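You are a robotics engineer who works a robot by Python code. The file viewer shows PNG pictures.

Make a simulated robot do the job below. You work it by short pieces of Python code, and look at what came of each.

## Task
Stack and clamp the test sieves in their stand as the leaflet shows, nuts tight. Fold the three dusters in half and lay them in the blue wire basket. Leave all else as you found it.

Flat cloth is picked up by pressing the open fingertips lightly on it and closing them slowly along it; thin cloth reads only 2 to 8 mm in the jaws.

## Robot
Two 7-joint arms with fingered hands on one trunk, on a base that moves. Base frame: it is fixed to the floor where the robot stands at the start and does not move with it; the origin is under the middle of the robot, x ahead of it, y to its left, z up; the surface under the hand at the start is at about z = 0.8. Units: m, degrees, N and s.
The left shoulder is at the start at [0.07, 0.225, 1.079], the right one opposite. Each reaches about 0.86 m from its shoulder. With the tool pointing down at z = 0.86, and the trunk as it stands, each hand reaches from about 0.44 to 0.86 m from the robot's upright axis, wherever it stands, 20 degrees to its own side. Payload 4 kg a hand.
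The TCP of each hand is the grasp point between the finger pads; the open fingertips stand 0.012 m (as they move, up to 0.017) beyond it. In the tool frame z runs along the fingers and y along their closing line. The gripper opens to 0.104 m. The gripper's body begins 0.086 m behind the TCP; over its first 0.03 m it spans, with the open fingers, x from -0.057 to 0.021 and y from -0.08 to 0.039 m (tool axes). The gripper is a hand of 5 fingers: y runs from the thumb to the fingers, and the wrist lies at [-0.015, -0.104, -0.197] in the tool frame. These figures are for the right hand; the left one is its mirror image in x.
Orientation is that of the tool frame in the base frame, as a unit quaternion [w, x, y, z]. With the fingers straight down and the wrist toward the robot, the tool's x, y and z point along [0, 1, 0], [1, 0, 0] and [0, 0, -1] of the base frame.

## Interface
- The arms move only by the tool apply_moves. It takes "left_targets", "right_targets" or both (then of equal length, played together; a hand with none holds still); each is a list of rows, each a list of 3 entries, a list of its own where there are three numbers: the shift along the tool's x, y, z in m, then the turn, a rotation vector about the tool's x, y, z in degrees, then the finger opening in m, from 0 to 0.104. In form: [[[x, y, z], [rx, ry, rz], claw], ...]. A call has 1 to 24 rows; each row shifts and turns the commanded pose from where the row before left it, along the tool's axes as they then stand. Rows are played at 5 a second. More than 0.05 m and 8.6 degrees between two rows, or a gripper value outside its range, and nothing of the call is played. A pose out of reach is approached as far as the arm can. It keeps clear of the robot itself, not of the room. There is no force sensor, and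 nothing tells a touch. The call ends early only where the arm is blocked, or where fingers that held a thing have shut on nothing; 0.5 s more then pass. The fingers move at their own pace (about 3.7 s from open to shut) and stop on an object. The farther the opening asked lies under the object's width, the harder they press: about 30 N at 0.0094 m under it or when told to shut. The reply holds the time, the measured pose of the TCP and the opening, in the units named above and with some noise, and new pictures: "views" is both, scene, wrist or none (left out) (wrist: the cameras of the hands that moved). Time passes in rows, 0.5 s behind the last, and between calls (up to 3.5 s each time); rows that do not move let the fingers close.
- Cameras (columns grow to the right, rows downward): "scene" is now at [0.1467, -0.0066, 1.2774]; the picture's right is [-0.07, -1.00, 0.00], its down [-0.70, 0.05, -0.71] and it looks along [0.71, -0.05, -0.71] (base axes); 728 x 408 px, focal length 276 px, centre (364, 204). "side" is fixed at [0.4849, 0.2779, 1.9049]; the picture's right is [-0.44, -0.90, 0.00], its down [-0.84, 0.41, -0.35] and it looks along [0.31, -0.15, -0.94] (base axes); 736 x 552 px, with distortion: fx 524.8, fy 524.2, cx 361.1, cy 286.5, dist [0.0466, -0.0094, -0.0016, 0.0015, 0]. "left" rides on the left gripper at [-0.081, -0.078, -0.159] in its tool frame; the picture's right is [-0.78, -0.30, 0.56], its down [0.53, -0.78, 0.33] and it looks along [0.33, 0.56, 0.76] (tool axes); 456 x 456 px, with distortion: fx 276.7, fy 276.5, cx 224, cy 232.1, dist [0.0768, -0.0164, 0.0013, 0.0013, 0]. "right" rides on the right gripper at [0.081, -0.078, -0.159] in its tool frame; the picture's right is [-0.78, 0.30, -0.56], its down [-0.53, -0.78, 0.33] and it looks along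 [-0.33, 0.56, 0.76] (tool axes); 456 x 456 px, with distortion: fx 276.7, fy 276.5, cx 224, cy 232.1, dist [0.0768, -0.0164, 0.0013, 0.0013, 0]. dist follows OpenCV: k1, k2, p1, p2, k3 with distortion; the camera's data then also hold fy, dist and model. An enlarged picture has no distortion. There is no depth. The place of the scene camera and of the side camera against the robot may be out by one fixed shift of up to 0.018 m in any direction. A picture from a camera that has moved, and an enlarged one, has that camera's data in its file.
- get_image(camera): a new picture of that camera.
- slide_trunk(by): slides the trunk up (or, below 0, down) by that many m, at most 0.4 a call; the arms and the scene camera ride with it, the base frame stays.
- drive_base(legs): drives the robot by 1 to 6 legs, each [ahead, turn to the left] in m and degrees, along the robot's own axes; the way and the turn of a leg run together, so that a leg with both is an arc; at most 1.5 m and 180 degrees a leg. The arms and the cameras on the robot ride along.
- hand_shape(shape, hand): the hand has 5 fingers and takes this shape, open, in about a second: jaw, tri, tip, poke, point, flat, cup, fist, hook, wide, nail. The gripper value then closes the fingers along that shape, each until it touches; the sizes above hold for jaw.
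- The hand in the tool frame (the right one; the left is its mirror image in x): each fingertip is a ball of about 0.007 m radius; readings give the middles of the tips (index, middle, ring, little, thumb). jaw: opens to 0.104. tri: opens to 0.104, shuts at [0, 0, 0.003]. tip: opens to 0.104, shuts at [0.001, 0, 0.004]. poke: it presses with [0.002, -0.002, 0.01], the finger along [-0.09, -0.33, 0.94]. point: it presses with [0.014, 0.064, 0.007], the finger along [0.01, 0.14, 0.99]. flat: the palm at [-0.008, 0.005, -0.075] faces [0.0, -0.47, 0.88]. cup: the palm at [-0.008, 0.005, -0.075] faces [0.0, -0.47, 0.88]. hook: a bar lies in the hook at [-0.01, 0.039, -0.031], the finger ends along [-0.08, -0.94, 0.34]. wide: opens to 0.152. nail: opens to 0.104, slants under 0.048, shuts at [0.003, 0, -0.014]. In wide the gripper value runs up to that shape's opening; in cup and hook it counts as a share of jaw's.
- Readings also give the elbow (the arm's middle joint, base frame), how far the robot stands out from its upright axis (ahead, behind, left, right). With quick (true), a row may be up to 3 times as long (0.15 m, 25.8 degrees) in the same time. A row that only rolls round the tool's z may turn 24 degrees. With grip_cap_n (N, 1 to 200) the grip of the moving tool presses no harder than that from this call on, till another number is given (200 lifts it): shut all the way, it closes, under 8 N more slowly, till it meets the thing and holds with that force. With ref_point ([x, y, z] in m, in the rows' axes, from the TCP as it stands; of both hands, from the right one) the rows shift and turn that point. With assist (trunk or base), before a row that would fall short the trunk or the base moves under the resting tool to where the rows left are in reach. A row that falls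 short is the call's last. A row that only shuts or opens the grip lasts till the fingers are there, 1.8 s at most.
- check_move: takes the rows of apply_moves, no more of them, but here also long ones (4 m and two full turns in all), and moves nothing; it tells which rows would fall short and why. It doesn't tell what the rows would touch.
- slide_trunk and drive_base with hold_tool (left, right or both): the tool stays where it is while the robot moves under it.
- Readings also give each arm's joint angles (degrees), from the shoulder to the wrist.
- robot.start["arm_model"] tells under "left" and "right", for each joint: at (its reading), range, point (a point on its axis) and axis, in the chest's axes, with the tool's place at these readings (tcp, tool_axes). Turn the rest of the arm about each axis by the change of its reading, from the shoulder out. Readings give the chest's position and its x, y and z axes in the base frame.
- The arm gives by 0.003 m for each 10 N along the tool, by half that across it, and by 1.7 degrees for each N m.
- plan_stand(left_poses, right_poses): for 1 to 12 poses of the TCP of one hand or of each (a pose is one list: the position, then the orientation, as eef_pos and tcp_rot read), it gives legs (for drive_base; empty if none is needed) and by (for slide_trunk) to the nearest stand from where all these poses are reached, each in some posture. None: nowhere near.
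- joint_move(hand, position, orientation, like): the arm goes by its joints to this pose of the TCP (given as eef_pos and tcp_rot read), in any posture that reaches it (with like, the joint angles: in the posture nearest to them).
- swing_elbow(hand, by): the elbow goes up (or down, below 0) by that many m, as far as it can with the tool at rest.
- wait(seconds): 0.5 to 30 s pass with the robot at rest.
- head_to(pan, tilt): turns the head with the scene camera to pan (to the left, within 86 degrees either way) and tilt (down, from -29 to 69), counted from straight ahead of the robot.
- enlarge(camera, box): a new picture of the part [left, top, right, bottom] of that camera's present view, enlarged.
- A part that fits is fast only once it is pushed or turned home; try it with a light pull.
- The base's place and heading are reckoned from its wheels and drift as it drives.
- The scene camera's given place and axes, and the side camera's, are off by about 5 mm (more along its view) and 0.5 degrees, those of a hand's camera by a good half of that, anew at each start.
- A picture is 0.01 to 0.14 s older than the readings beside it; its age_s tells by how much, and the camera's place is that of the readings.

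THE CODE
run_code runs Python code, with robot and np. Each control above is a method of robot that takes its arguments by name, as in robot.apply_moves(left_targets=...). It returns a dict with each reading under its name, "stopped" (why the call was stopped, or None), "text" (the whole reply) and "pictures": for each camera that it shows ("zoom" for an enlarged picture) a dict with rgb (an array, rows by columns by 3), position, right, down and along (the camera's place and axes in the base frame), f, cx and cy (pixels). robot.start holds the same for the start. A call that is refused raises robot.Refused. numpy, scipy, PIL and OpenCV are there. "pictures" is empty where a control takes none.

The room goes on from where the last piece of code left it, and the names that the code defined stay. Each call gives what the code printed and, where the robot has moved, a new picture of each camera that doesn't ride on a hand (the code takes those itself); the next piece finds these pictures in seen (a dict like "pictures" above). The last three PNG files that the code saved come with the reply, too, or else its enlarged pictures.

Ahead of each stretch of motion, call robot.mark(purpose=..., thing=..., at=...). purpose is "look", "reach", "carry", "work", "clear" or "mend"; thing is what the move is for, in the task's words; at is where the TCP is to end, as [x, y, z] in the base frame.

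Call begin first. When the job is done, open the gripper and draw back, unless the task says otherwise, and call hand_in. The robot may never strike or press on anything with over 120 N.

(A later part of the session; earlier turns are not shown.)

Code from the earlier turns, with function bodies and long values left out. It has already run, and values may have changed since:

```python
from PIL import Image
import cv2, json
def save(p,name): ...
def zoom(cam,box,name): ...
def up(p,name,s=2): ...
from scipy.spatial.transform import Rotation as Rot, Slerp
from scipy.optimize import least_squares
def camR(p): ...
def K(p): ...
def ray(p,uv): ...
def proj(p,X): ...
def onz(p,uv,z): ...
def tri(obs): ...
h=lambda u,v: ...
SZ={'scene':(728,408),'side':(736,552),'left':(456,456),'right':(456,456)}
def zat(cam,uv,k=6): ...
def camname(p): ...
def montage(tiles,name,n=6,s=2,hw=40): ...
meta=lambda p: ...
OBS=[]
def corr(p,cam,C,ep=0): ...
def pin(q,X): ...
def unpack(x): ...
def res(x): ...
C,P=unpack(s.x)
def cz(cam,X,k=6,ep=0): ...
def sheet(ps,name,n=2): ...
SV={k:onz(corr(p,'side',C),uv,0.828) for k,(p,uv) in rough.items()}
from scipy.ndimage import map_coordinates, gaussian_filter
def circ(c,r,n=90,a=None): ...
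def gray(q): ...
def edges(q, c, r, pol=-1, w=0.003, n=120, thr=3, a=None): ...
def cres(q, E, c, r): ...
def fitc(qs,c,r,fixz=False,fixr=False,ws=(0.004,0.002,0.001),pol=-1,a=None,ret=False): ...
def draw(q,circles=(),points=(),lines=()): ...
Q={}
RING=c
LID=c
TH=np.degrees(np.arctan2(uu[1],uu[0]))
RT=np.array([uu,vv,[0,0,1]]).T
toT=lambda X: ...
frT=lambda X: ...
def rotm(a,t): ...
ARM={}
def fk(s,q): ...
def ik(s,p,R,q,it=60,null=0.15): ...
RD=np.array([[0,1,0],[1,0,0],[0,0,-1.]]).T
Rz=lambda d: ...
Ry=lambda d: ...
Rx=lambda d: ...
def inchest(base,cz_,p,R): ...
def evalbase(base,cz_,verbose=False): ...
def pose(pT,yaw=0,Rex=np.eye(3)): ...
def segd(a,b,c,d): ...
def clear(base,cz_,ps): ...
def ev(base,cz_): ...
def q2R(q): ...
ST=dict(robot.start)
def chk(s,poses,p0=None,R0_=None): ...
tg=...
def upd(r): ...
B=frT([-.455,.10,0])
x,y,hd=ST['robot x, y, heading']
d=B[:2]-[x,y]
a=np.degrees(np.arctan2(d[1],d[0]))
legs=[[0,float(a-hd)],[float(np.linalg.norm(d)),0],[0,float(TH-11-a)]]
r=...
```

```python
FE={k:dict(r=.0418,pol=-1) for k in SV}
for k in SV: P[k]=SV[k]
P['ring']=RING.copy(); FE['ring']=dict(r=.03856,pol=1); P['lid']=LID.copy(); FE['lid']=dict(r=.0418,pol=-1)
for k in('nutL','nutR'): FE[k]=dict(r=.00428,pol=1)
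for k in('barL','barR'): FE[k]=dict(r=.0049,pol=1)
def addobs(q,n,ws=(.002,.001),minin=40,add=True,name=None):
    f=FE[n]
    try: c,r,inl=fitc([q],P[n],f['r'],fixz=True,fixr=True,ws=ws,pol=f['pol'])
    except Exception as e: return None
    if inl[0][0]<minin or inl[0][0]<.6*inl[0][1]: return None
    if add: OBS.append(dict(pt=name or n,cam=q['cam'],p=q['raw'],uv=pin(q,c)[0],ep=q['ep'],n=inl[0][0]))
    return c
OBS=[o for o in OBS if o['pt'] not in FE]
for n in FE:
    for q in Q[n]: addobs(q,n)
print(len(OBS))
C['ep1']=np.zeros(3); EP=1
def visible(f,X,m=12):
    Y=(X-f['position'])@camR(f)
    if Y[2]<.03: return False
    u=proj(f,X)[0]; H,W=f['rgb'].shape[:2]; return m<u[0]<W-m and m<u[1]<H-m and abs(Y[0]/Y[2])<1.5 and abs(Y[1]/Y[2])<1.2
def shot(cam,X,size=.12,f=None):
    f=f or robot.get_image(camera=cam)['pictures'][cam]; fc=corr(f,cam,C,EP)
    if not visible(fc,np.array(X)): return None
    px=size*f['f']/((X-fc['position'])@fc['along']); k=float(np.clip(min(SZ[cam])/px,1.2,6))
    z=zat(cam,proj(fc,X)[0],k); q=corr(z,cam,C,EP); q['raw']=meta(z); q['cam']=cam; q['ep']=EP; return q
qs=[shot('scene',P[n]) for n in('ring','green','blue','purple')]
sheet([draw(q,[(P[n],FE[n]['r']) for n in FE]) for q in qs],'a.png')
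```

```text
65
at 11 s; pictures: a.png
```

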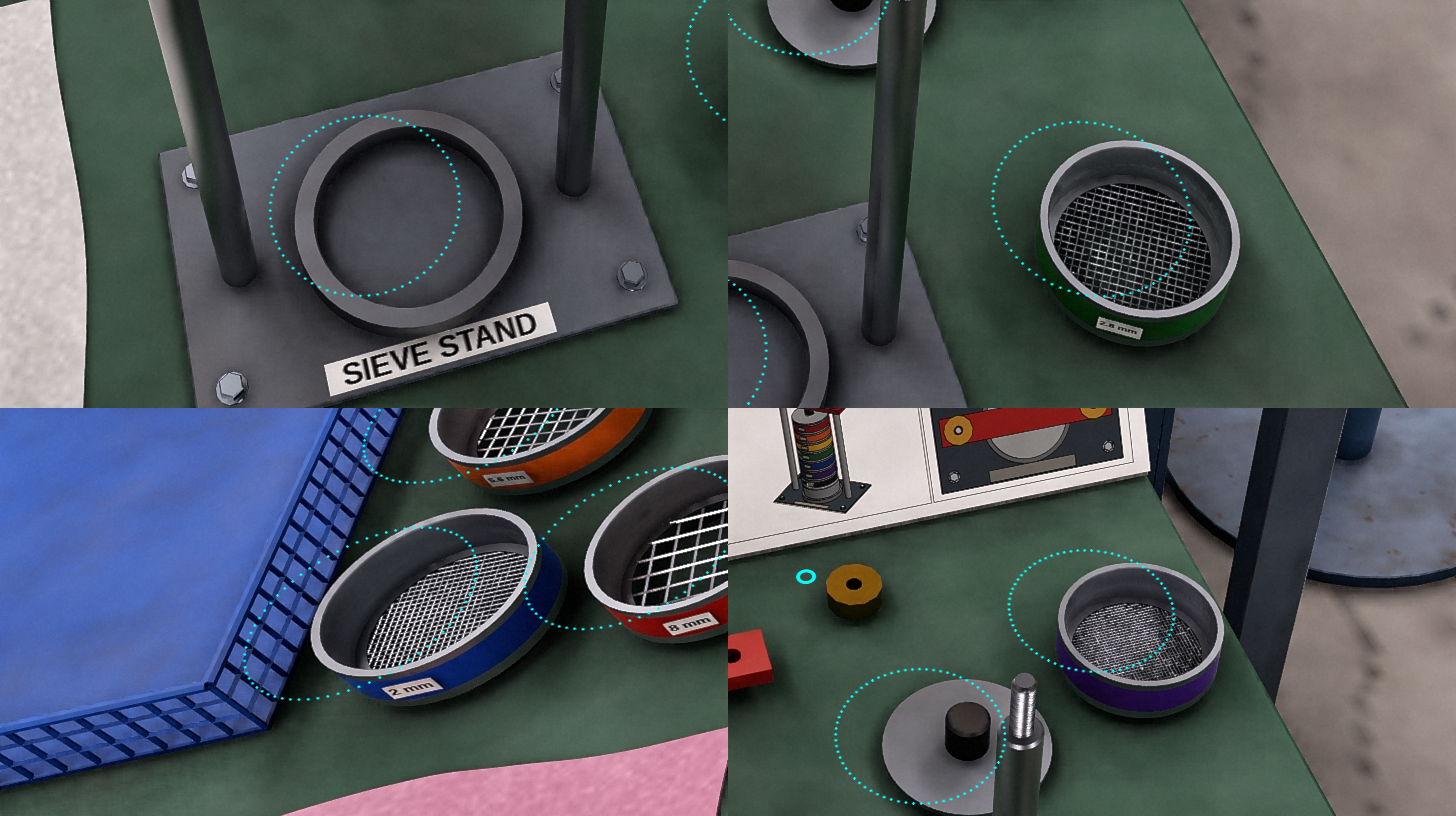

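```python
man=[(qs[0],'ring',(408,217)),(qs[1],'green',(1140-728,226)),(qs[2],'blue',(426,594-408)),(qs[3],'purple',(1141-728,623-408))]
def f(e):
    C['ep1']=e; return np.concatenate([pin(corr(q['raw'],'scene',C,1),P[n])[0]-uv for q,n,uv in man])
s=least_squares(f,np.zeros(3),x_scale=.01); C['ep1']=s.x; print(s.x,s.fun)
def survey(cams,names,ws=(.004,.002,.001),minin=50):
    got=[]
    for cam in cams:
        f=robot.get_image(camera=cam)['pictures'][cam]
        for n in names:
            q=shot(cam,P[n],size=max(.05,FE[n]['r']*2.8),f=f)
            if q is None: continue
            c=addobs(q,n,ws=ws,minin=minin)
            if c is not None: got.append((cam,n,np.round((c-P[n])[:2]*1000,1).tolist()))
    return got
def BA(show=False):
    global C
    names=sorted({o['pt'] for o in OBS}); eps=sorted(k for k in C if k.startswith('ep')); n0=27+3*len(eps)
    def unpack(x):
        Cc={c:x[6*i:6*i+6] for i,c in enumerate(['scene','side','left','right'])}; Cc['shift']=x[24:27]
        for i,k in enumerate(eps): Cc[k]=x[27+3*i:30+3*i]
        return Cc,x[n0:].reshape(-1,3)
    idx=np.array([names.index(o['pt']) for o in OBS]); cams=['scene','side','left','right']
    ci=np.array([cams.index(o['cam']) for o in OBS]); pos=np.array([o['p']['position'] for o in OBS]); RR=np.array([camR(o['p']) for o in OBS])
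    nuv=np.array([[(o['uv'][0]-o['p']['cx'])/o['p']['f'],(o['uv'][1]-o['p']['cy'])/o['p']['f']] for o in OBS])
    ei=np.array([eps.index('ep%d'%o['ep']) if o['ep']>0 and o['cam']!='side' else -1 for o in OBS])
    sig=np.array([np.hypot(.0005,.0002/np.linalg.norm(P[o['pt']]-o['p']['position'])) for o in OBS])
    same=[(a,b) for a,b in[('barL','barR'),('nutL','nutR'),('clothFR','clothFL'),('pinkFR','clothFL'),('boltBL','boltBR'),('boltFL','boltBR'),('postL','postR')]+[(k,'pan') for k in SV if k!='pan']]
    def res(x):
        Cc,X=unpack(x); cc=np.array([Cc[c] for c in cams])
        p=pos+np.einsum('nij,nj->ni',RR,cc[ci,:3])+(ci<2)[:,None]*Cc['shift']; R=RR@Rot.from_rotvec(cc[:,3:]).as_matrix()[ci]
        E=np.array([Cc[k] for k in eps]+[np.zeros(3)]); Re=Rot.from_rotvec(np.c_[0*E[:,:2],E[:,2]]).as_matrix()[ei]
        p=np.einsum('nij,nj->ni',Re,p)+np.c_[E[ei,:2],0*ei]; R=Re@R
        Y=np.einsum('nji,nj->ni',R,X[idx]-p); r=[((Y[:,:2]/Y[:,2:]-nuv)/sig[:,None]*(Y[:,2]/np.linalg.norm(Y,axis=1))[:,None]).ravel()]
        for c in('scene','side'): r+=[Cc[c][:3]/[.003,.003,.005],Cc[c][3:]/np.radians(.35)]
        for c in('left','right'): r+=[Cc[c][:3]/[.0017,.0017,.003],Cc[c][3:]/np.radians(.2)]
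        r+=[Cc['shift']/.01,[(X[names.index(a),2]-X[names.index(b),2])/.0003 for a,b in same],(X.ravel()-X0_)/.05,E.ravel()/.5]
        return np.concatenate(r)
    X0_=np.concatenate([P[n] for n in names])
    x0=np.concatenate([C[c] for c in cams]+[C['shift']]+[C[k] for k in eps]+[X0_])
    s=least_squares(res,x0,x_scale=.001,loss='soft_l1',f_scale=2.5,max_nfev=40)
    Cc,X=unpack(s.x); C=Cc; sd=np.sqrt(np.diag(np.linalg.inv(s.jac.T@s.jac)))
    for i,n in enumerate(names): P[n]=X[i].copy()
    rr=np.linalg.norm(s.fun[:2*len(OBS)].reshape(-1,2),axis=1)
    print('BA n',len(OBS),'rms',rr.mean().round(2),'worst',[(OBS[i]['cam'],OBS[i]['pt'],rr[i].round(1)) for i in np.argsort(-rr)[:3]])
    if show:
        for i,c in enumerate(cams): print(c,(C[c]*1000).round(1),(sd[6*i:6*i+6]*1000).round(1))
        print({k:C[k] for k in eps+['shift']}); print('pan',P['pan'],sd[n0+3*names.index('pan'):][:3])
print(survey(['scene','left','right'],list(FE))); BA(True)
Image.new('RGB',(8,8)).save('a.png')
```

```text
[ 0.0143 -0.0028  0.025 ] [ 1.6299 -1.1994  0.8201  1.0822 -2.9963 -1.8866  0.5072 -0.093 ]
[('scene', 'pan', [0.3, -0.9]), ('scene', 'orange', [0.5, -1.4]), ('scene', 'blue', [0.9, -1.4]), ('scene', 'red', [0.8, -1.2]), ('scene', 'black', [0.7, -1.0]), ('scene', 'yellow', [0.7, -0.8]), ('scene', 'green', [0.9, -0.2]), ('scene', 'purple', [0.6, -0.1]), ('scene', 'ring', [1.0, -0.4]), ('scene', 'lid', [0.6, -0.2]), ('scene', 'nutL', [0.5, -1.0]), ('scene', 'nutR', [0.3, -0.2]), ('scene', 'barL', [0.7, -0.4]), ('scene', 'barR', [0.4, -0.3]), ('left', 'pan', [1.4, 0.9]), ('left', 'blue', [1.9, 0.2]), ('left', 'black', [1.9, 0.9]), ('left', 'yellow', [1.8, 1.0]), ('left', 'nutR', [1.3, 1.8]), ('left', 'barL', [1.7, 1.5]), ('left', 'barR', [1.5, 1.6]), ('right', 'green', [2.4, 1.9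]), ('right', 'purple', [1.9, 1.9]), ('right', 'lid', [1.9, 1.7]), ('right', 'nutR', [1.4, 1.8])]
BA n 90 rms 0.19 worst [('scene', 'plateBR', np.float64(0.9)), ('right', 'barL', np.float64(0.5)), ('right', 'nutR', np.float64(0.5))]
scene [ 1.2  0.8  0.5  0.1  1.5 -0.2] [1.5 2.2 2.5 1.3 1.9 1.7]
side [ 0.7  0.1 -3.6 -2.3  1.1  0.7] [2.2 2.4 3.2 2.1 2.1 2.2]
left [ 1.5 -0.4  0.   0.2 -0.3  3.4] [1.4 1.3 1.8 1.7 1.6 1.9]
right [-1.  -1.6 -2.1  4.5 -3.2  2. ] [1.3 1.4 1.9 2.3 2.1 1.9]
{'ep1': array([ 0.0114, -0.0047,  0.0261]), 'shift': array([ 0.004 , -0.0118,  0.005 ])}
pan [0.9695 0.0387 0.8305] [0.002  0.0017 0.0022]
at 11 s; pictures: a.png
```

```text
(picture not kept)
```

```python
def od2T(p,R=None):
    e=C['ep%d'%EP]; Re=Rot.from_rotvec([0,0,e[2]]).as_matrix(); pw=toT(Re@np.array(p)+[e[0],e[1],0])
    return pw if R is None else (pw,RT.T@Re@R)
def T2od(p,R=None):
    e=C['ep%d'%EP]; Re=Rot.from_rotvec([0,0,e[2]]).as_matrix(); po=Re.T@(frT(p)-[e[0],e[1],0])
    return po if R is None else (po,Re.T@RT@R)
def meas(s): return od2T(ST[s+'_eef_pos'],q2R(ST[s+'_tcp_rot']))
CMD={}
def sync(s): CMD[s]=[np.array(ST[s+'_eef_pos'],float),q2R(ST[s+'_tcp_rot']),CMD[s][2] if s in CMD else .104]
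sync('left'); sync('right')
def cur(s): return od2T(CMD[s][0],CMD[s][1])
def ypr(R): return Rot.from_matrix(R@RD.T).as_euler('ZYX',degrees=True).round(1)
def Y(yaw,pitch=0,roll=0): return Rz(yaw)@Ry(pitch)@Rx(roll)@RD
def plan(s,wps,blend=.05,vmax=.045,acc=.014,vend=.004,n=None,start=None,wmax=8.0):
    """wps: (pos,R,grip[,vmax]) in table axes; gives a smooth list of (pos,R,grip)"""
    p0,R0_=cur(s) if start is None else start[:2]; g0=CMD[s][2] if start is None else start[2]
    Ps=[np.array(p0)]+[np.array(w[0],float) for w in wps]; Rs=[R0_]; Gs=[g0]; Vs=[]
    for w in wps:
        Rs.append(Rs[-1] if w[1] is None else (Y(w[1]) if np.isscalar(w[1]) else w[1])); Gs.append(Gs[-1] if len(w)<3 or w[2] is None else w[2]); Vs.append(w[3] if len(w)>3 else vmax)
    m=len(wps); L=[np.linalg.norm(Ps[i+1]-Ps[i]) for i in range(m)]
    ts=np.linspace(0,m,m*200+1); X=np.array([np.interp(ts,range(m+1),np.array(Ps)[:,k]) for k in range(3)]).T
    bl=np.broadcast_to(blend,(max(m-1,1),))
    for i in range(1,m):
        if min(L[i-1],L[i])<1e-6 or bl[i-1]<=0: continue
        d0=min(bl[i-1],L[i-1]*.5); d1=min(bl[i-1],L[i]*.5); a,b=i-d0/L[i-1],i+d1/L[i]
        A=Ps[i]+(Ps[i-1]-Ps[i])*d0/L[i-1]; Bq=Ps[i]+(Ps[i+1]-Ps[i])*d1/L[i]; k=(ts>=a)&(ts<=b)
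        t=np.where(ts[k]<i,.5*(ts[k]-a)/(i-a),.5+.5*(ts[k]-i)/(b-i))[:,None]; X[k]=(1-t)**2*A+2*t*(1-t)*Ps[i]+t*t*Bq
    sl=Slerp(range(m+1),Rot.from_matrix(np.array(Rs))); RR=sl(ts)
    seg=np.minimum(ts[:-1].astype(int),m-1); dp=np.linalg.norm(np.diff(X,axis=0),axis=1); da=np.degrees((RR[:-1].inv()*RR[1:]).magnitude())
    ds=np.maximum(np.maximum(dp,da/wmax*vmax),1e-7); v=np.r_[np.minimum(np.array(Vs)[seg],vmax),vend]; v[0]=min(v[0],.008)
    for i in range(1,len(v)): v[i]=min(v[i],np.sqrt(v[i-1]**2+2*acc*ds[i-1]))
    for i in range(len(v)-2,-1,-1): v[i]=min(v[i],np.sqrt(v[i+1]**2+2*acc*ds[i]))
    tt=np.r_[0,np.cumsum(2*ds/(v[1:]+v[:-1]))]; N=max(int(np.ceil(tt[-1])),n or 1)
    tq=np.interp(np.linspace(0,tt[-1],N+1)[1:],tt,ts); tq=np.clip(tq,0,m)
    return [(np.array([np.interp(t,ts,X[:,k]) for k in range(3)]),sl(t).as_matrix(),float(Gs[min(int(np.ceil(t-1e-9)),m)])) for t in tq]
def rows(s,path):
    p,R=CMD[s][:2]; out=[]
    for pt,Rt,g in path:
        pp,RR=T2od(pt,Rt); out.append([[float(v) for v in R.T@(pp-p)],[float(v) for v in np.degrees(Rot.from_matrix(R.T@RR).as_rotvec())],float(g)]); p,R=pp,RR
    return out
def show(s):
    p,R=meas(s); pc,Rc=cur(s)
    print(s,'at',p,ypr(R),'off mm',((p-pc)*1000).round(1),'w',ST[s+'_gripper_width'],'elbow',od2T(ST[s+'_elbow']).round(3),'q',ST[s+'_joint angles'],'chest',ST['chest position'][2])
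def go(left=None,right=None,**kw):
    paths={k:list(v) for k,v in(('left',left),('right',right)) if v}
    N=max(len(v) for v in paths.values())
    for v in paths.values(): v+=[v[-1]]*(N-len(v))
    for i in range(0,N,24):
        r=upd(robot.apply_moves(**{s+'_targets':rows(s,v[i:i+24]) for s,v in paths.items()},**kw))
        for s,v in paths.items():
            pt,Rt,g=v[i:i+24][-1]; CMD[s]=[*T2od(pt,Rt),g]
        bad=r.get('stopped') or 'short' in r['text']
        if bad: print(r['text'][:700]); break
    for s in paths: show(s)
    if bad: raise RuntimeError('move ended early')
    return r
def dry(s,path):
    k=max(1,int(np.ceil(len(path)/24))); pp=path[::-1][::k][::-1]
    print(s,len(path),'rows:',robot.check_move(**{s+'_targets':rows(s,pp)})['text'].split('\n')[0])
def mark(purpose,thing,pT): robot.mark(purpose=purpose,thing=thing,at=[float(v) for v in T2od(pT)])
def boxpts(lo,hi,st=.006):
    g=np.stack(np.meshgrid(*[np.linspace(a,b,max(2,int((b-a)/st)+1)) for a,b in zip(lo,hi)],indexing='ij'),-1); m=np.ones(g.shape[:3],bool); m[1:-1,1:-1,1:-1]=False; return g[m]
HP=np.vstack([boxpts([-.052,.035,-.06],[.016,.074,.012]),boxpts([-.012,-.068,-.04],[.012,-.04,.012]),boxpts([-.02,-.078,-.116],[.024,-.02,-.04]),boxpts([-.058,-.06,-.129],[.024,.05,-.055])])
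HS=[([-.015,-.06,-.14],.048),([-.015,-.104,-.197],.055),([.088,-.089,-.174],.035),([.045,-.08,-.165],.014)]
def postd(X):
    return np.min([np.hypot(np.hypot(X[:,0]+.0012,X[:,1]-v),np.maximum(X[:,2]-1.055,0))-.008 for v in(.07,-.07)],axis=0)
def clearance(s,path,held=None):
    mx=np.array([-1 if s=='left' else 1,1,1]); out=[]
    for p,R,g in path:
        d=postd((HP*mx)@R.T+p).min(); d2=min(postd(((np.array(c)*mx)@R.T+p)[None])[0]-r for c,r in HS)
        d3=postd(held@R.T+p).min() if held is not None else 9
        out.append((d,d2,d3))
    out=np.array(out); print('clear hand/wrist/load mm',(out.min(0)*1000).round(),'at rows',out.argmin(0)); return out
show('left'); show('right'); print('base',od2T(ST['chest position']), {k:toT(P[k]) for k in('ring','postL','postR','pan')})
```

```text
left at [0.0943 0.1549 1.1366] [-11.8   0.1   0.1] off mm [0. 0. 0.] w 0.1037 elbow [-0.059  0.474  1.219] q [80.5, 45.9, -62.2, 118.1, 59.1, -96.6, 62.6] chest 1.2497
right at [ 0.0209 -0.283   1.103 ] [-11.8   0.    0. ] off mm [0. 0. 0.] w 0.1037 elbow [-0.32  -0.438  1.176] q [62.8, 57.8, -46.3, 114.8, -122.7, 88.5, -135.3] chest 1.2497
base [-0.4549  0.0984  1.2497] {'ring': array([-0.0004,  0.0002,  0.8115]), 'postL': array([-0.0007,  0.0704,  1.0616]), 'postR': array([-0.0008, -0.0697,  1.0616]), 'pan': array([0.3512, 0.2768, 0.8305])}
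at 11 s; pictures: none, as the robot has not moved
```

```python
def trunk(by):
    z0=ST['chest position'][2]; r=upd(robot.slide_trunk(by=by)); dz=ST['chest position'][2]-z0
    for s in('left','right'): CMD[s][0]=CMD[s][0]+[0,0,dz]; show(s)
XO=0.006
def gpos(s,c,yaw,dz=-.009): return np.array(c)+Y(yaw)@[-XO if s=='left' else XO,0,0]+[0,0,dz]
g=gpos('left',toT(P['pan']),0); pa=plan('left',[(g+[0,0,.065+.17],0,.104)]); dry('left',pa)
mark('reach','sieve pan',g); go(left=pa); trunk(-.17)
print(survey(['left','scene','right'],list(FE))); BA(True)
q=shot('left',P['pan'],size=.3); sheet([draw(q,[(P[n],FE[n]['r']) for n in FE])],'a.png')
```

```text
left 9 rows: every row is in reach
left at [0.351  0.2707 1.0565] [ 0.2 -0.1  0.1] off mm [-0.2 -0.1 -0. ] w 0.1037 elbow [-0.032  0.414  1.204] q [79.1, 34.3, -64.1, 54.6, 52.9, -67.9, 30.4] chest 1.249
left at [0.3507 0.2712 0.8878] [ 0.2 -0.1  0.1] off mm [-0.5  0.4  1.2] w 0.1037 elbow [-0.032  0.415  1.037] q [79.7, 34.6, -65.4, 54.8, 53.7, -67.6, 30.8] chest 1.0791
right at [ 0.0206 -0.2829  0.9338] [-11.8   0.    0. ] off mm [-0.3  0.2  0.7] w 0.1037 elbow [-0.318 -0.438  1.007] q [63.2, 57.9, -46.6, 114.8, -122.5, 88.5, -135.1] chest 1.0791
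[('left', 'pan', [-0.7, 0.6]), ('left', 'nutL', [-0.7, -0.1]), ('scene', 'pan', [0.4, 0.0]), ('scene', 'orange', [0.4, 0.0]), ('scene', 'blue', [0.4, 0.1]), ('scene', 'red', [0.4, -0.0]), ('scene', 'black', [0.4, -0.1]), ('scene', 'yellow', [0.4, -0.1]), ('scene', 'green', [0.2, -0.3]), ('scene', 'purple', [0.2, -0.3]), ('scene', 'ring', [0.2, -0.1]), ('scene', 'lid', [0.2, -0.2]), ('scene', 'nutL', [0.2, 0.0]), ('scene', 'nutR', [0.3, -0.0]), ('scene', 'barL', [0.5, -0.0]), ('scene', 'barR', [0.4, -0.1]), ('right', 'green', [0.2, 0.7]), ('right', 'purple', [0.1, 0.4]), ('right', 'lid', [-0.0, 0.6]), ('right', 'nutR', [-0.3, 0.3])]
BA n 110 rms 0.28 worst [('right', 'green', np.float64(0.9)), ('scene', 'plateBR', np.float64(0.9)), ('left', 'barR', np.float64(0.8))]
scene [ 1.9  1.1  0.   0.2  1.2 -0.6] [1.3 2.2 2.4 0.7 1.3 1.1]
side [ 1.   0.1 -3.5 -2.8  1.6  0.1] [2.1 2.3 2.9 2.  1.8 1.5]
left [ 1.7 -0.7  0.1 -1.1 -0.   3.7] [1.3 1.2 1.7 0.9 0.8 1.2]
right [-0.5 -1.5 -1.5  4.1 -5.6  2. ] [1.2 1.3 1.8 1.4 1.1 1.4]
{'ep1': array([ 0.0113, -0.0053,  0.0264]), 'shift': array([ 0.0045, -0.0116,  0.0039])}
pan [0.9687 0.0388 0.8302] [0.0015 0.0014 0.0018]
at 16 s; pictures: scene, side, a.png
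```

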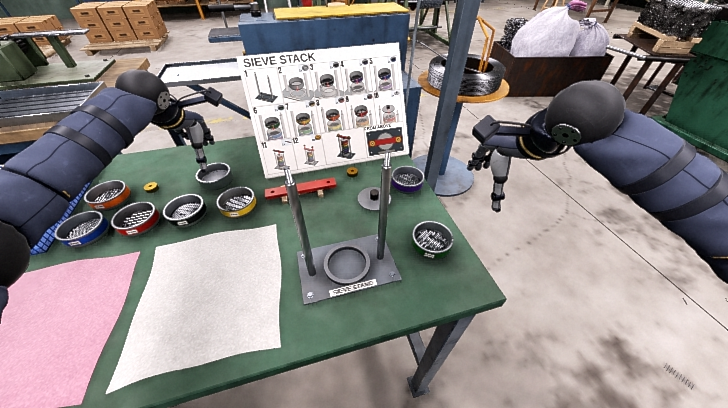

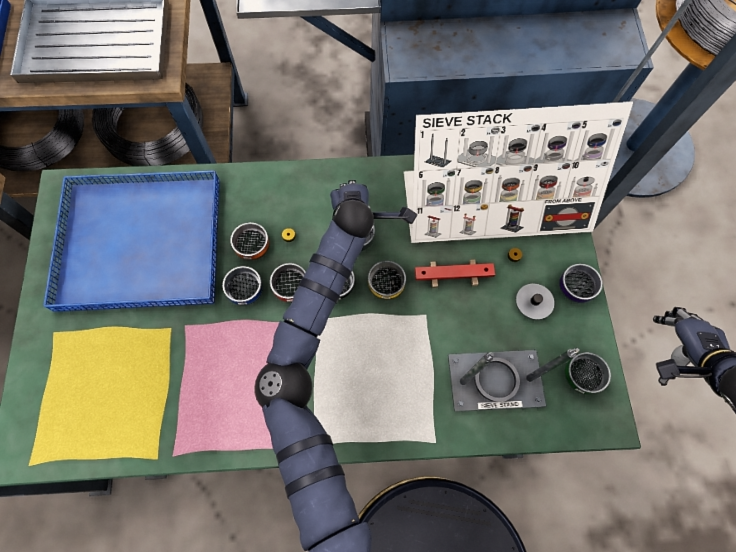

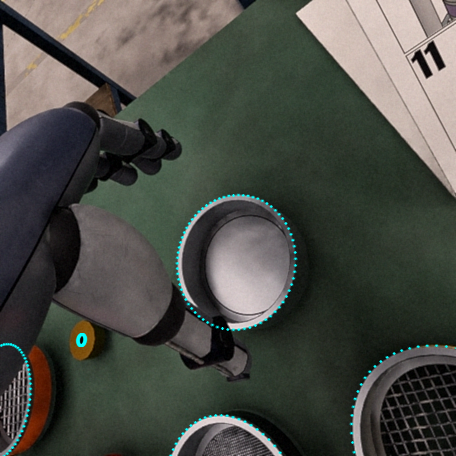

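```python
def hold(s,g,n=1):
    p,R=cur(s); return [(p,R,g)]*n
CMD['left'][0]=CMD['left'][0]+[0,0,.0007]; CMD['right'][0]=CMD['right'][0]+[0,0,.0007]
g=gpos('left',toT(P['pan']),0,-.010); pa=plan('left',[(g,0,.098)],vmax=.025)
mark('reach','sieve pan',g); r=go(left=pa+[(g,Y(0),.070)]*2,grip_cap_n=15); print(ST['left_fingertips'])
def inhand(s,guess,r=.0418,size=.13,ws=(.005,.003,.0015,.001),fixz=False,pol=-1):
    q=shot(s,frT(guess),size=size); c,rr,inl=fitc([q],frT(guess),r,fixz=True,fixr=True,ws=ws,pol=pol)
    if not fixz: c,rr,inl=fitc([q],c,r,fixr=True,ws=(.001,.001),pol=pol)
    p,R=meas(s); print('seen at',toT(c),inl,'in tool',R.T@(toT(c)-p)); return toT(c),q
c,q=inhand('left',toT(P['pan']))
sheet([draw(q,[(frT(c),.0418)]),shot('scene',P['pan'])],'a.png')
```

```text
left at [0.3498 0.2702 0.8193] [ 0.2 -0.1  0.1] off mm [-0.6 -0.3 -0.9] w 0.0828 elbow [-0.037  0.413  1.005] q [73.2, 34.0, -65.4, 53.7, 51.0, -61.2, 32.4] chest 1.0791
[[-0.0058, 0.0479, 0.0043], [0.0105, 0.0482, 0.0038], [0.0274, 0.0469, 0.0], [0.042, 0.0456, -0.0141], [-0.0003, -0.043, 0.0033]]
seen at [0.3509 0.278  0.8288] [(27, 35)] in tool [ 0.0078  0.0011 -0.0095]
at 19 s; pictures: scene, side, a.png
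```

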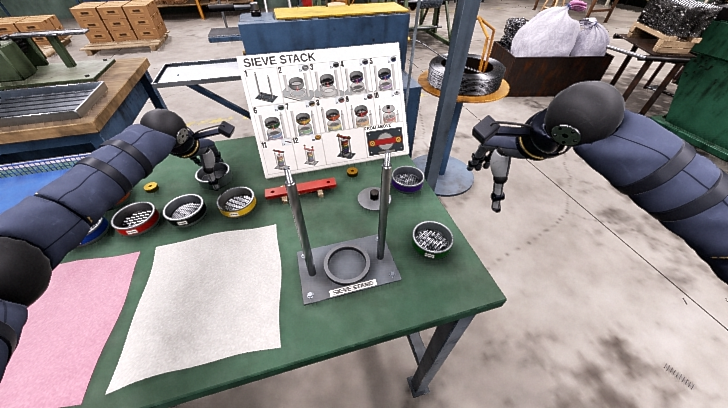

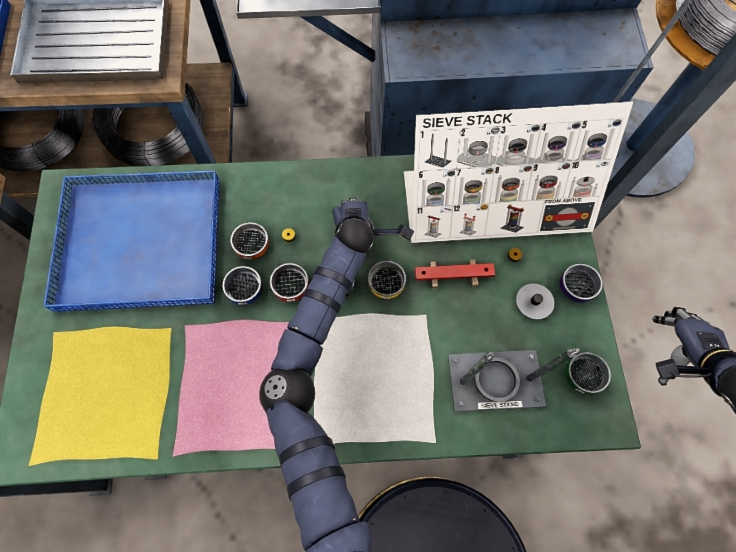

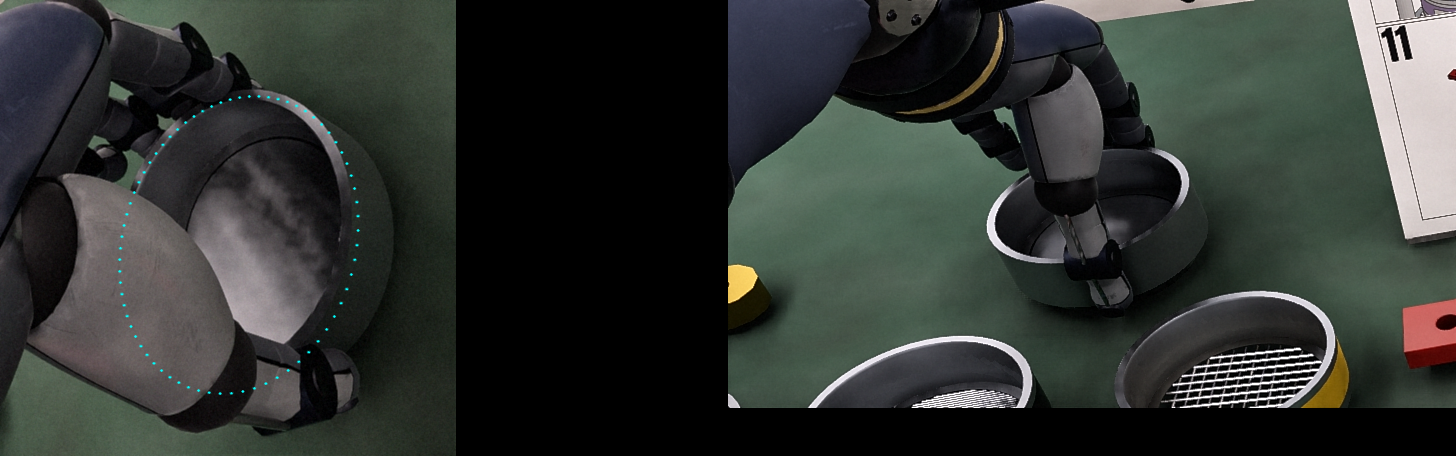

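```python
q1=shot('left',P['pan'],size=.13); q2=shot('scene',P['pan'],size=.1); q3=shot('side',P['pan'],size=.1)
def bright(q,g=.6):
    q=dict(q); q['rgb']=(255*(np.asarray(q['rgb'])/255.)**g).astype(np.uint8); return q
sheet([draw(bright(q),[(P['pan'],.0418),(P['pan']-[0,0,.0262],.0418)]) for q in(q1,q2)],'a.png')
r=robot.get_image(camera='left'); print(r['text'])
```

```text
taken
at 19 s; pictures: a.png
```

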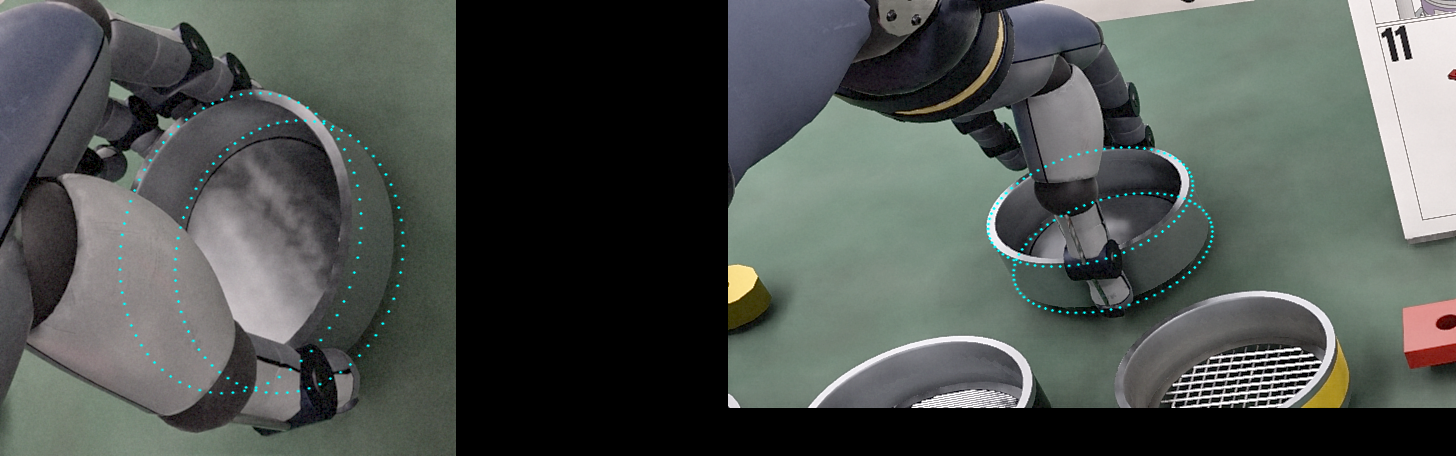

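```python
def cimg(q):
    if 'L' not in q:
        a=np.log(np.asarray(q['rgb']).astype(float)+12); q['L']=[gaussian_filter(a[...,k],1.0) for k in range(3)]
    return q['L']
SIEVE=[(.0418,0,'all'),(.03856,0,'all'),(.0418,-.0262,'near')]
def mpts(q,x,model,n=120,da=0):
    R=Rot.from_rotvec([x[3],x[4],0]).as_matrix(); out=[]; a=np.linspace(0,2*np.pi,n,endpoint=False)
    for r,dz,vis in model:
        e=np.c_[np.cos(a+da),np.sin(a+da),0*a]; out.append((r*e+[0,0,dz])@R.T+x[:3])
    return np.vstack(out)
def mvis(q,x,model,n=120):
    a=np.linspace(0,2*np.pi,n,endpoint=False); e=np.c_[np.cos(a),np.sin(a),0*a]; out=[]
    for r,dz,vis in model:
        v=q['position']-(x[:3]+r*e); v[:,2]=0; c=np.sum(e*v,1)/np.linalg.norm(v,axis=1)
        out.append(np.ones(n,bool) if vis=='all' else (c>.15 if vis=='near' else c<-.3))
    return np.concatenate(out)
def profs(q,x,model,w):
    U=pin(q,mpts(q,x,model)); T=pin(q,mpts(q,x,model,da=.01))-U; N=np.c_[T[:,1],-T[:,0]]; N/=np.linalg.norm(N,axis=1)[:,None]
    sc=q['f']/((x[:3]-q['position'])@q['along']); t=np.arange(-w*sc,w*sc+.01,.33); t-=t.mean()
    S=U[:,None]+t[None,:,None]*N[:,None]; H,W=q['rgb'].shape[:2]
    ok=mvis(q,x,model)&(S.min((1,2))>2)&(S[...,0].max(1)<W-2)&(S[...,1].max(1)<H-2)
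    G=np.sqrt(sum(np.gradient(map_coordinates(Lc,[S[...,1]-.5,S[...,0]-.5],order=1,mode='nearest'),.33,axis=1)**2 for Lc in cimg(q)))
    return U,N,t,G,ok,sc
def fitpose(qs,c,model=SIEVE,rng=.006,tilt0=(0,0),sz=.002,st=3.,ws=(.0014,.001,.0007),thr=.035):
    x=np.r_[c,tilt0].astype(float); z0=x[2]
    if rng>0:
        best=None; gr=np.arange(-rng,rng+1e-9,.0007)
        pre=[]
        for q in qs:
            Lc=cimg(q); gy=[np.gradient(l,axis=0) for l in Lc]; gx=[np.gradient(l,axis=1) for l in Lc]
            U,N,t,G,ok,sc=profs(q,x,model,.0005); pre.append((q,gx,gy,mpts(q,x,model)[ok],N[ok]))
        for dx in gr:
            for dy in gr:
                sco=0
                for q,gx,gy,X,N in pre:
                    U=pin(q,X+[dx,dy,0]); H,W=gx[0].shape; i=np.clip(U[:,1].astype(int),0,H-1); j=np.clip(U[:,0].astype(int),0,W-1)
                    sco+=np.minimum(np.sqrt(sum((a[i,j]*N[:,0]+b[i,j]*N[:,1])**2 for a,b in zip(gx,gy))),.12).sum()
                if best is None or sco>best[0]: best=(sco,dx,dy)
        x[:2]+=best[1:]
    for w in ws:
        E=[]
        for q in qs:
            U,N,t,G,ok,sc=profs(q,x,model,w); i=G.argmax(1); gm=G.max(1); ok=ok&(gm>thr)&(i>0)&(i<len(t)-1)
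            Wt=np.clip(G-.7*gm[:,None],0,None)*(abs(t[None]-t[i][:,None])<2); tt=(Wt*t).sum(1)/np.maximum(Wt.sum(1),1e-9)
            E.append((q,ok,(U+tt[:,None]*N)[ok],N[ok],sc))
        def f(x): return np.concatenate([np.sum((pin(q,mpts(q,x,model)[ok])-Ue)*N,1)/sc*1000 for q,ok,Ue,N,sc in E]+[[(x[2]-z0)/sz*.5],np.degrees(x[3:5]-tilt0)/st*.5])
        s=least_squares(f,x,loss='cauchy',f_scale=.2,x_scale=[.001]*3+[.02]*2); x=s.x
    inl=[(int((abs(np.sum((pin(q,mpts(q,x,model)[ok])-Ue)*N,1)/sc)<.0003).sum()),int(ok.sum())) for q,ok,Ue,N,sc in E]
    return x,inl
def drawm(q,x,model=SIEVE):
    im=bright(q)['rgb'].copy(); X=mpts(q,x,model,60)[mvis(q,x,model,60)]
    for u in pin(q,X): cv2.circle(im,(int((u[0]-.5)*16),int((u[1]-.5)*16)),12,(0,255,255),-1,cv2.LINE_AA,4)
    return {'rgb':im}
def tiltT(x): return np.degrees(np.r_[x[3:5],0]@RT)[:2].round(1)
for qq in([q1],[q2],[q1,q2]):
    x,inl=fitpose(qq,P['pan']); print(toT(x[:3]),tiltT(x),inl)
print(toT(P['pan']))
sheet([drawm(q,x) for q in(q1,q2)],'a.png')
```

```text
[0.3537 0.2785 0.8289] [-0.3 -0.6] [(161, 181)]
[0.3598 0.2802 0.8256] [-0.5 -0.6] [(174, 226)]
[0.3529 0.278  0.8302] [-0.7  0.1] [(127, 180), (123, 189)]
[0.3504 0.2765 0.8302]
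at 19 s; pictures: a.png
```

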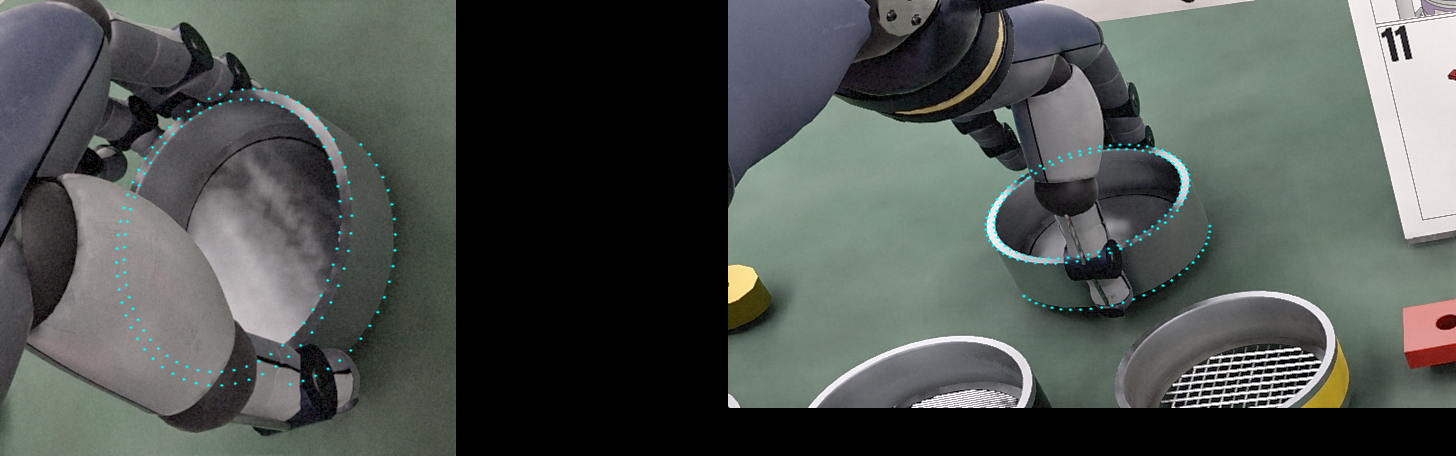

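```python
def armsim(s,path,verbose=True):
    q=np.radians(ST[s+'_joint angles']); cp,Rc=od2T(ST['chest position'],np.array(ST['chest axes']).T); out=[]
    for p,R,g in path:
        q,e,mg,ps=ik(s,Rc.T@(p-cp),Rc.T@R,q,it=20,null=0.0); W=ps@Rc.T+cp
        fa=W[3]+(W[5]-W[3])*np.linspace(0,1,20)[:,None]; ua=W[1]+(W[3]-W[1])*np.linspace(0,1,10)[:,None]
        out.append((postd(np.vstack([fa,ua])).min()-.05,mg,e,W[3][2]))
    out=np.array(out)
    if verbose: print('forearm clear mm',(out[:,0].min()*1000).round(),'row',out[:,0].argmin(),'joint margin',out[:,1].min().round(),'err',out[:,2].max().round(4),'lowest elbow',out[:,3].min().round(3),'end q',np.degrees(q).round(),'elbow',W[3].round(3))
    return out
def heldpts(off,r=.0418,h=.034): return np.vstack([circ(np.array(off)+[0,0,dz],r,40) for dz in(0,h/2,h)])
print('model check',[ (lambda x,i:(toT(x[:3]),tiltT(x),i))(*fitpose(Q['yellow'],SV['yellow'],model=[(.0418,0,'all'),(.03856,0,'all'),(.0418,-hh,'near')],rng=0)) for hh in(.025,.0256,.0262)])
p,R=meas('left'); OFF=R.T@(toT(x[:3])-p); print(OFF)
ring=toT(P['ring']); PITCH=.0258
def tcp_for(c,off,R): return np.array(c)-R@off
tgt=tcp_for(ring+[0,0,PITCH],OFF,Y(0)); print(tgt)
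p0=cur('left')[0]
pa=plan('left',[(p0+[0,0,.09],0),([.15,tgt[1]+.01,1.01],0),([.08,tgt[1],1.01],0),([tgt[0],tgt[1],.99],0,None,.03),(tgt+[0,0,.035],0,None,.03)],blend=[.05,.04,.03,.03])
o=clearance('left',pa,heldpts(OFF)); a=armsim('left',pa); dry('left',pa)
for (p,R,g),b,c in zip(pa,o,a): print(p,(b*1000).round(),(c[0]*1000).round())
```

```text
model check [(array([0.2325, 0.2163, 0.8289]), array([-0.,  0.]), [(248, 256), (190, 219), (253, 273)]), (array([0.2324, 0.2163, 0.8291]), array([0., 0.]), [(245, 260), (169, 212), (245, 274)]), (array([0.2324, 0.2163, 0.829 ]), array([ 0., -0.]), [(234, 259), (156, 189), (203, 247)])]
[ 0.0078  0.0032 -0.0109]
[-0.0037 -0.0078  0.8262]
clear hand/wrist/load mm [12. 33. 20.] at rows [14 17 15]
forearm clear mm 25.0 row 18 joint margin 0.0 err 0.0005 lowest elbow 1.012 end q [  81.   15.  -85.  115.   47. -107.  104.] elbow [-0.013  0.302  1.03 ]
left 20 rows: every row is in reach
[0.3504 0.2705 0.8351] [318. 243. 362.] 241.0
[0.3504 0.2705 0.8639] [318. 243. 362.] 241.0
[0.3431 0.2607 0.903 ] [306. 233. 350.] 236.0
[0.3203 0.2301 0.9252] [271. 204. 316.] 214.0
[0.2946 0.1957 0.938 ] [232. 175. 278.] 184.0
[0.2689 0.1613 0.9508] [196. 151. 241.] 153.0
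[0.2432 0.1269 0.9636] [162. 127. 206.] 125.0
[0.2175 0.0925 0.9764] [133. 106. 174.] 101.0
[0.1918 0.0581 0.9892] [107.  96. 146.] 82.0
[0.1656 0.024  1.0018] [ 84.  85. 124.] 69.0
[0.129  0.0004 1.0095] [62. 74. 97.] 60.0
[ 0.0891 -0.006   1.0092] [28. 60. 66.] 56.0
[ 0.0591 -0.0077  1.0049] [12. 54. 45.] 56.0
[ 0.03   -0.0078  0.9981] [12. 52. 28.] 63.0
[ 0.0039 -0.0078  0.9847] [12. 53. 21.] 66.0
[-0.0037 -0.0078  0.9566] [12. 42. 20.] 51.0
[-0.0037 -0.0078  0.9267] [12. 33. 20.] 37.0
[-0.0037 -0.0078  0.8968] [12. 33. 20.] 27.0
[-0.0037 -0.0078  0.8721] [12. 33. 20.] 25.0
[-0.0037 -0.0078  0.8612] [12. 33. 20.] 25.0
at 19 s; pictures: scene, side
```

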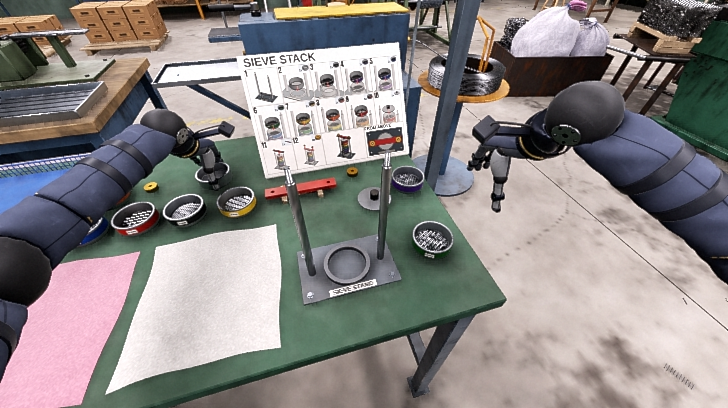

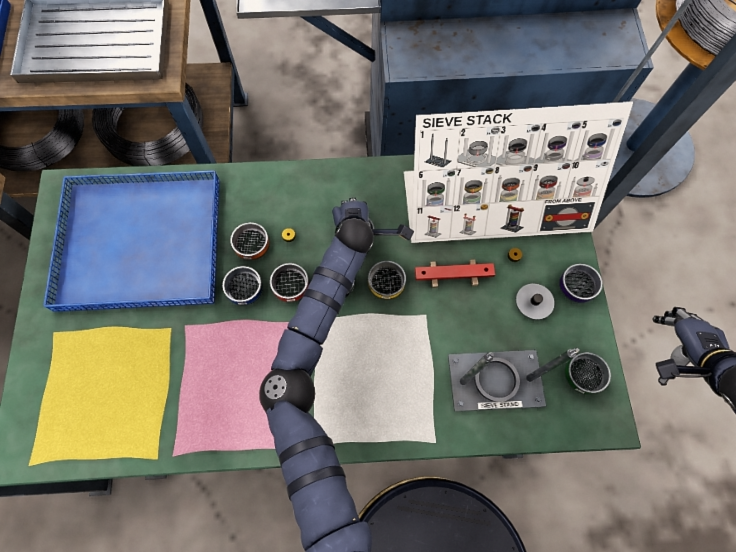

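```python
SIEVE[2]=(.0418,-.0252,'near'); PITCH=.0252
FEL=list(FE); FEL.remove('pan')
pa=plan('left',[(p0+[0,0,.09],0),([.15,tgt[1]+.01,1.01],0),([.08,tgt[1],1.01],0),([tgt[0],tgt[1],.99],0,None,.03),([tgt[0],tgt[1],.93],0,None,.03)],blend=[.05,.04,.03,.03])
mark('carry','sieve pan',tgt); go(left=pa)
print(survey(['left','scene','right'],FEL)); BA(True)
p,R=meas('left')
q1=shot('left',frT(p+[0,0,-.06]),size=.25); q2=shot('scene',frT(p+[0,0,.05]),size=.3)
sheet([bright(q1,.8),q2],'a.png')
```

```text
left at [-0.0043 -0.0088  0.93  ] [ 0.2 -0.1  0.1] off mm [-0.6 -1.   0. ] w 0.085 elbow [-0.017  0.302  1.148] q [102.5, 14.8, -92.8, 114.6, 66.5, -98.7, 109.8] chest 1.0792
[('left', 'purple', [-0.0, -0.9]), ('left', 'ring', [0.2, -0.4]), ('left', 'lid', [0.1, -0.8]), ('left', 'nutR', [0.1, -0.7]), ('scene', 'orange', [0.2, -0.2]), ('scene', 'blue', [-0.2, -0.1]), ('scene', 'red', [-0.1, -0.1]), ('scene', 'black', [-0.1, -0.1]), ('scene', 'yellow', [0.0, -0.3]), ('scene', 'green', [-0.1, -0.2]), ('scene', 'purple', [0.2, -0.2]), ('scene', 'ring', [0.1, -0.2]), ('scene', 'nutL', [-0.1, 0.0]), ('right', 'green', [0.0, 0.3]), ('right', 'purple', [0.0, 0.0]), ('right', 'lid', [-0.0, 0.2]), ('right', 'nutR', [-0.0, 0.1])]
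BA n 127 rms 0.32 worst [('scene', 'plateBR', np.float64(1.0)), ('right', 'green', np.float64(0.9)), ('left', 'pan', np.float64(0.7))]
scene [ 1.6  0.4  1.3  0.2  0.5 -1.6] [1.1 2.1 2.3 0.6 0.9 0.6]
side [ 0.1 -0.  -2.9 -2.3  1.1 -1.4] [2.  2.3 2.9 2.  1.7 1. ]
left [ 1.3 -1.2  1.6 -1.5 -0.3  2.5] [1.2 1.1 1.5 0.9 0.8 0.8]
right [-0.4 -2.8 -0.1  4.9 -6.4  1. ] [1.2 1.1 1.5 1.1 0.9 1. ]
{'ep1': array([ 0.0115, -0.0044,  0.0266]), 'shift': array([ 0.0046, -0.0116,  0.0039])}
pan [0.9702 0.0399 0.8295] [0.001  0.001  0.0016]
at 23 s; pictures: scene, side, a.png
```

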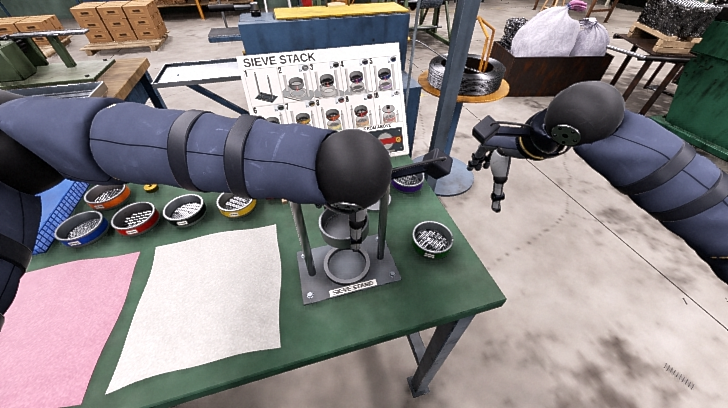

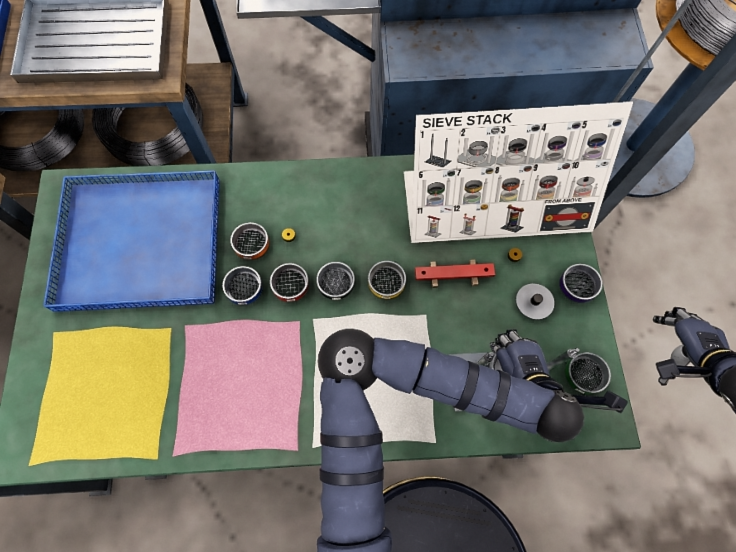

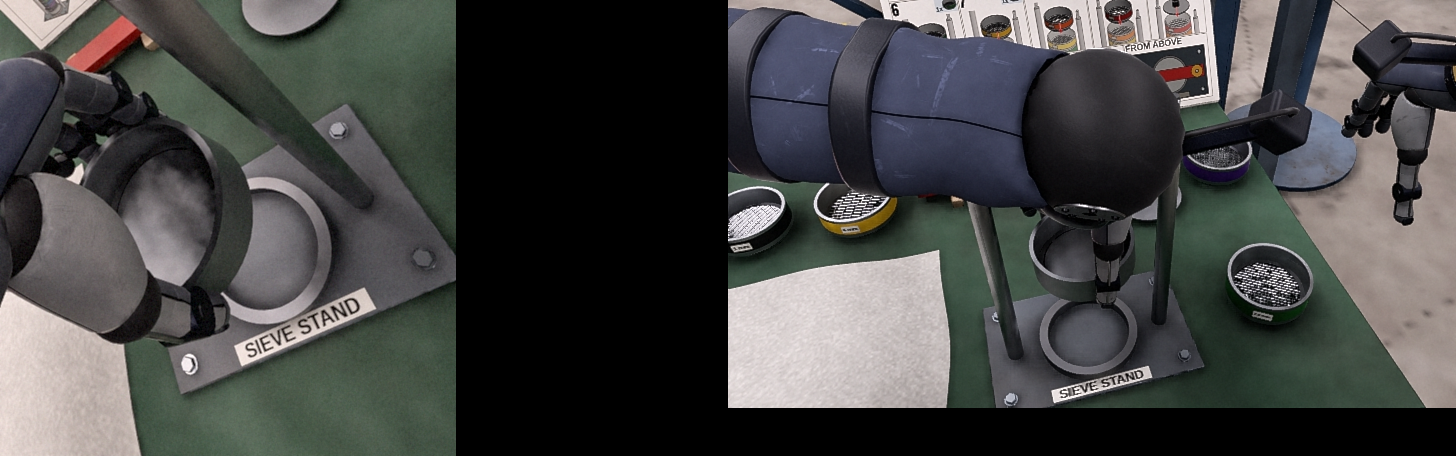

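```python
def held(s,off,cams=None,model=None,rng=.005,tilt0=(0,0),size=.12,name='a.png'):
    model=model or SIEVE; p,R=meas(s); c=frT(p+R@off); qs=[q for q in(shot(cm,c,size=size) for cm in(cams or[s,'scene'])) if q is not None]
    x0,i0=fitpose(qs[:1],c,model,rng=rng,tilt0=tilt0); print(' hand cam',toT(x0[:3]),tiltT(x0),i0)
    x,inl=fitpose(qs,x0[:3],model,rng=0,tilt0=x0[3:5]); o=R.T@(toT(x[:3])-p); print(' all',toT(x[:3]),tiltT(x),inl,'in tool',o)
    sheet([drawm(q,x,model) for q in qs],name); return x,o
x,OFF=held('left',OFF); print(ST['left_fingertips'],toT(P['ring']))
```

```text
hand cam [0.0004 0.0017 0.9389] [-2.9 -0.4] [(159, 185)]
 all [-0.0007  0.0009  0.9406] [-3.7  0.3] [(120, 183), (162, 220)] in tool [ 0.0087  0.0039 -0.0106]
[[-0.0058, 0.0479, 0.0043], [0.0105, 0.0482, 0.0038], [0.0268, 0.0458, -0.0013], [0.042, 0.0456, -0.0141], [-0.0003, -0.043, 0.0033]] [0.0007 0.001  0.8108]
at 23 s; pictures: a.png
```

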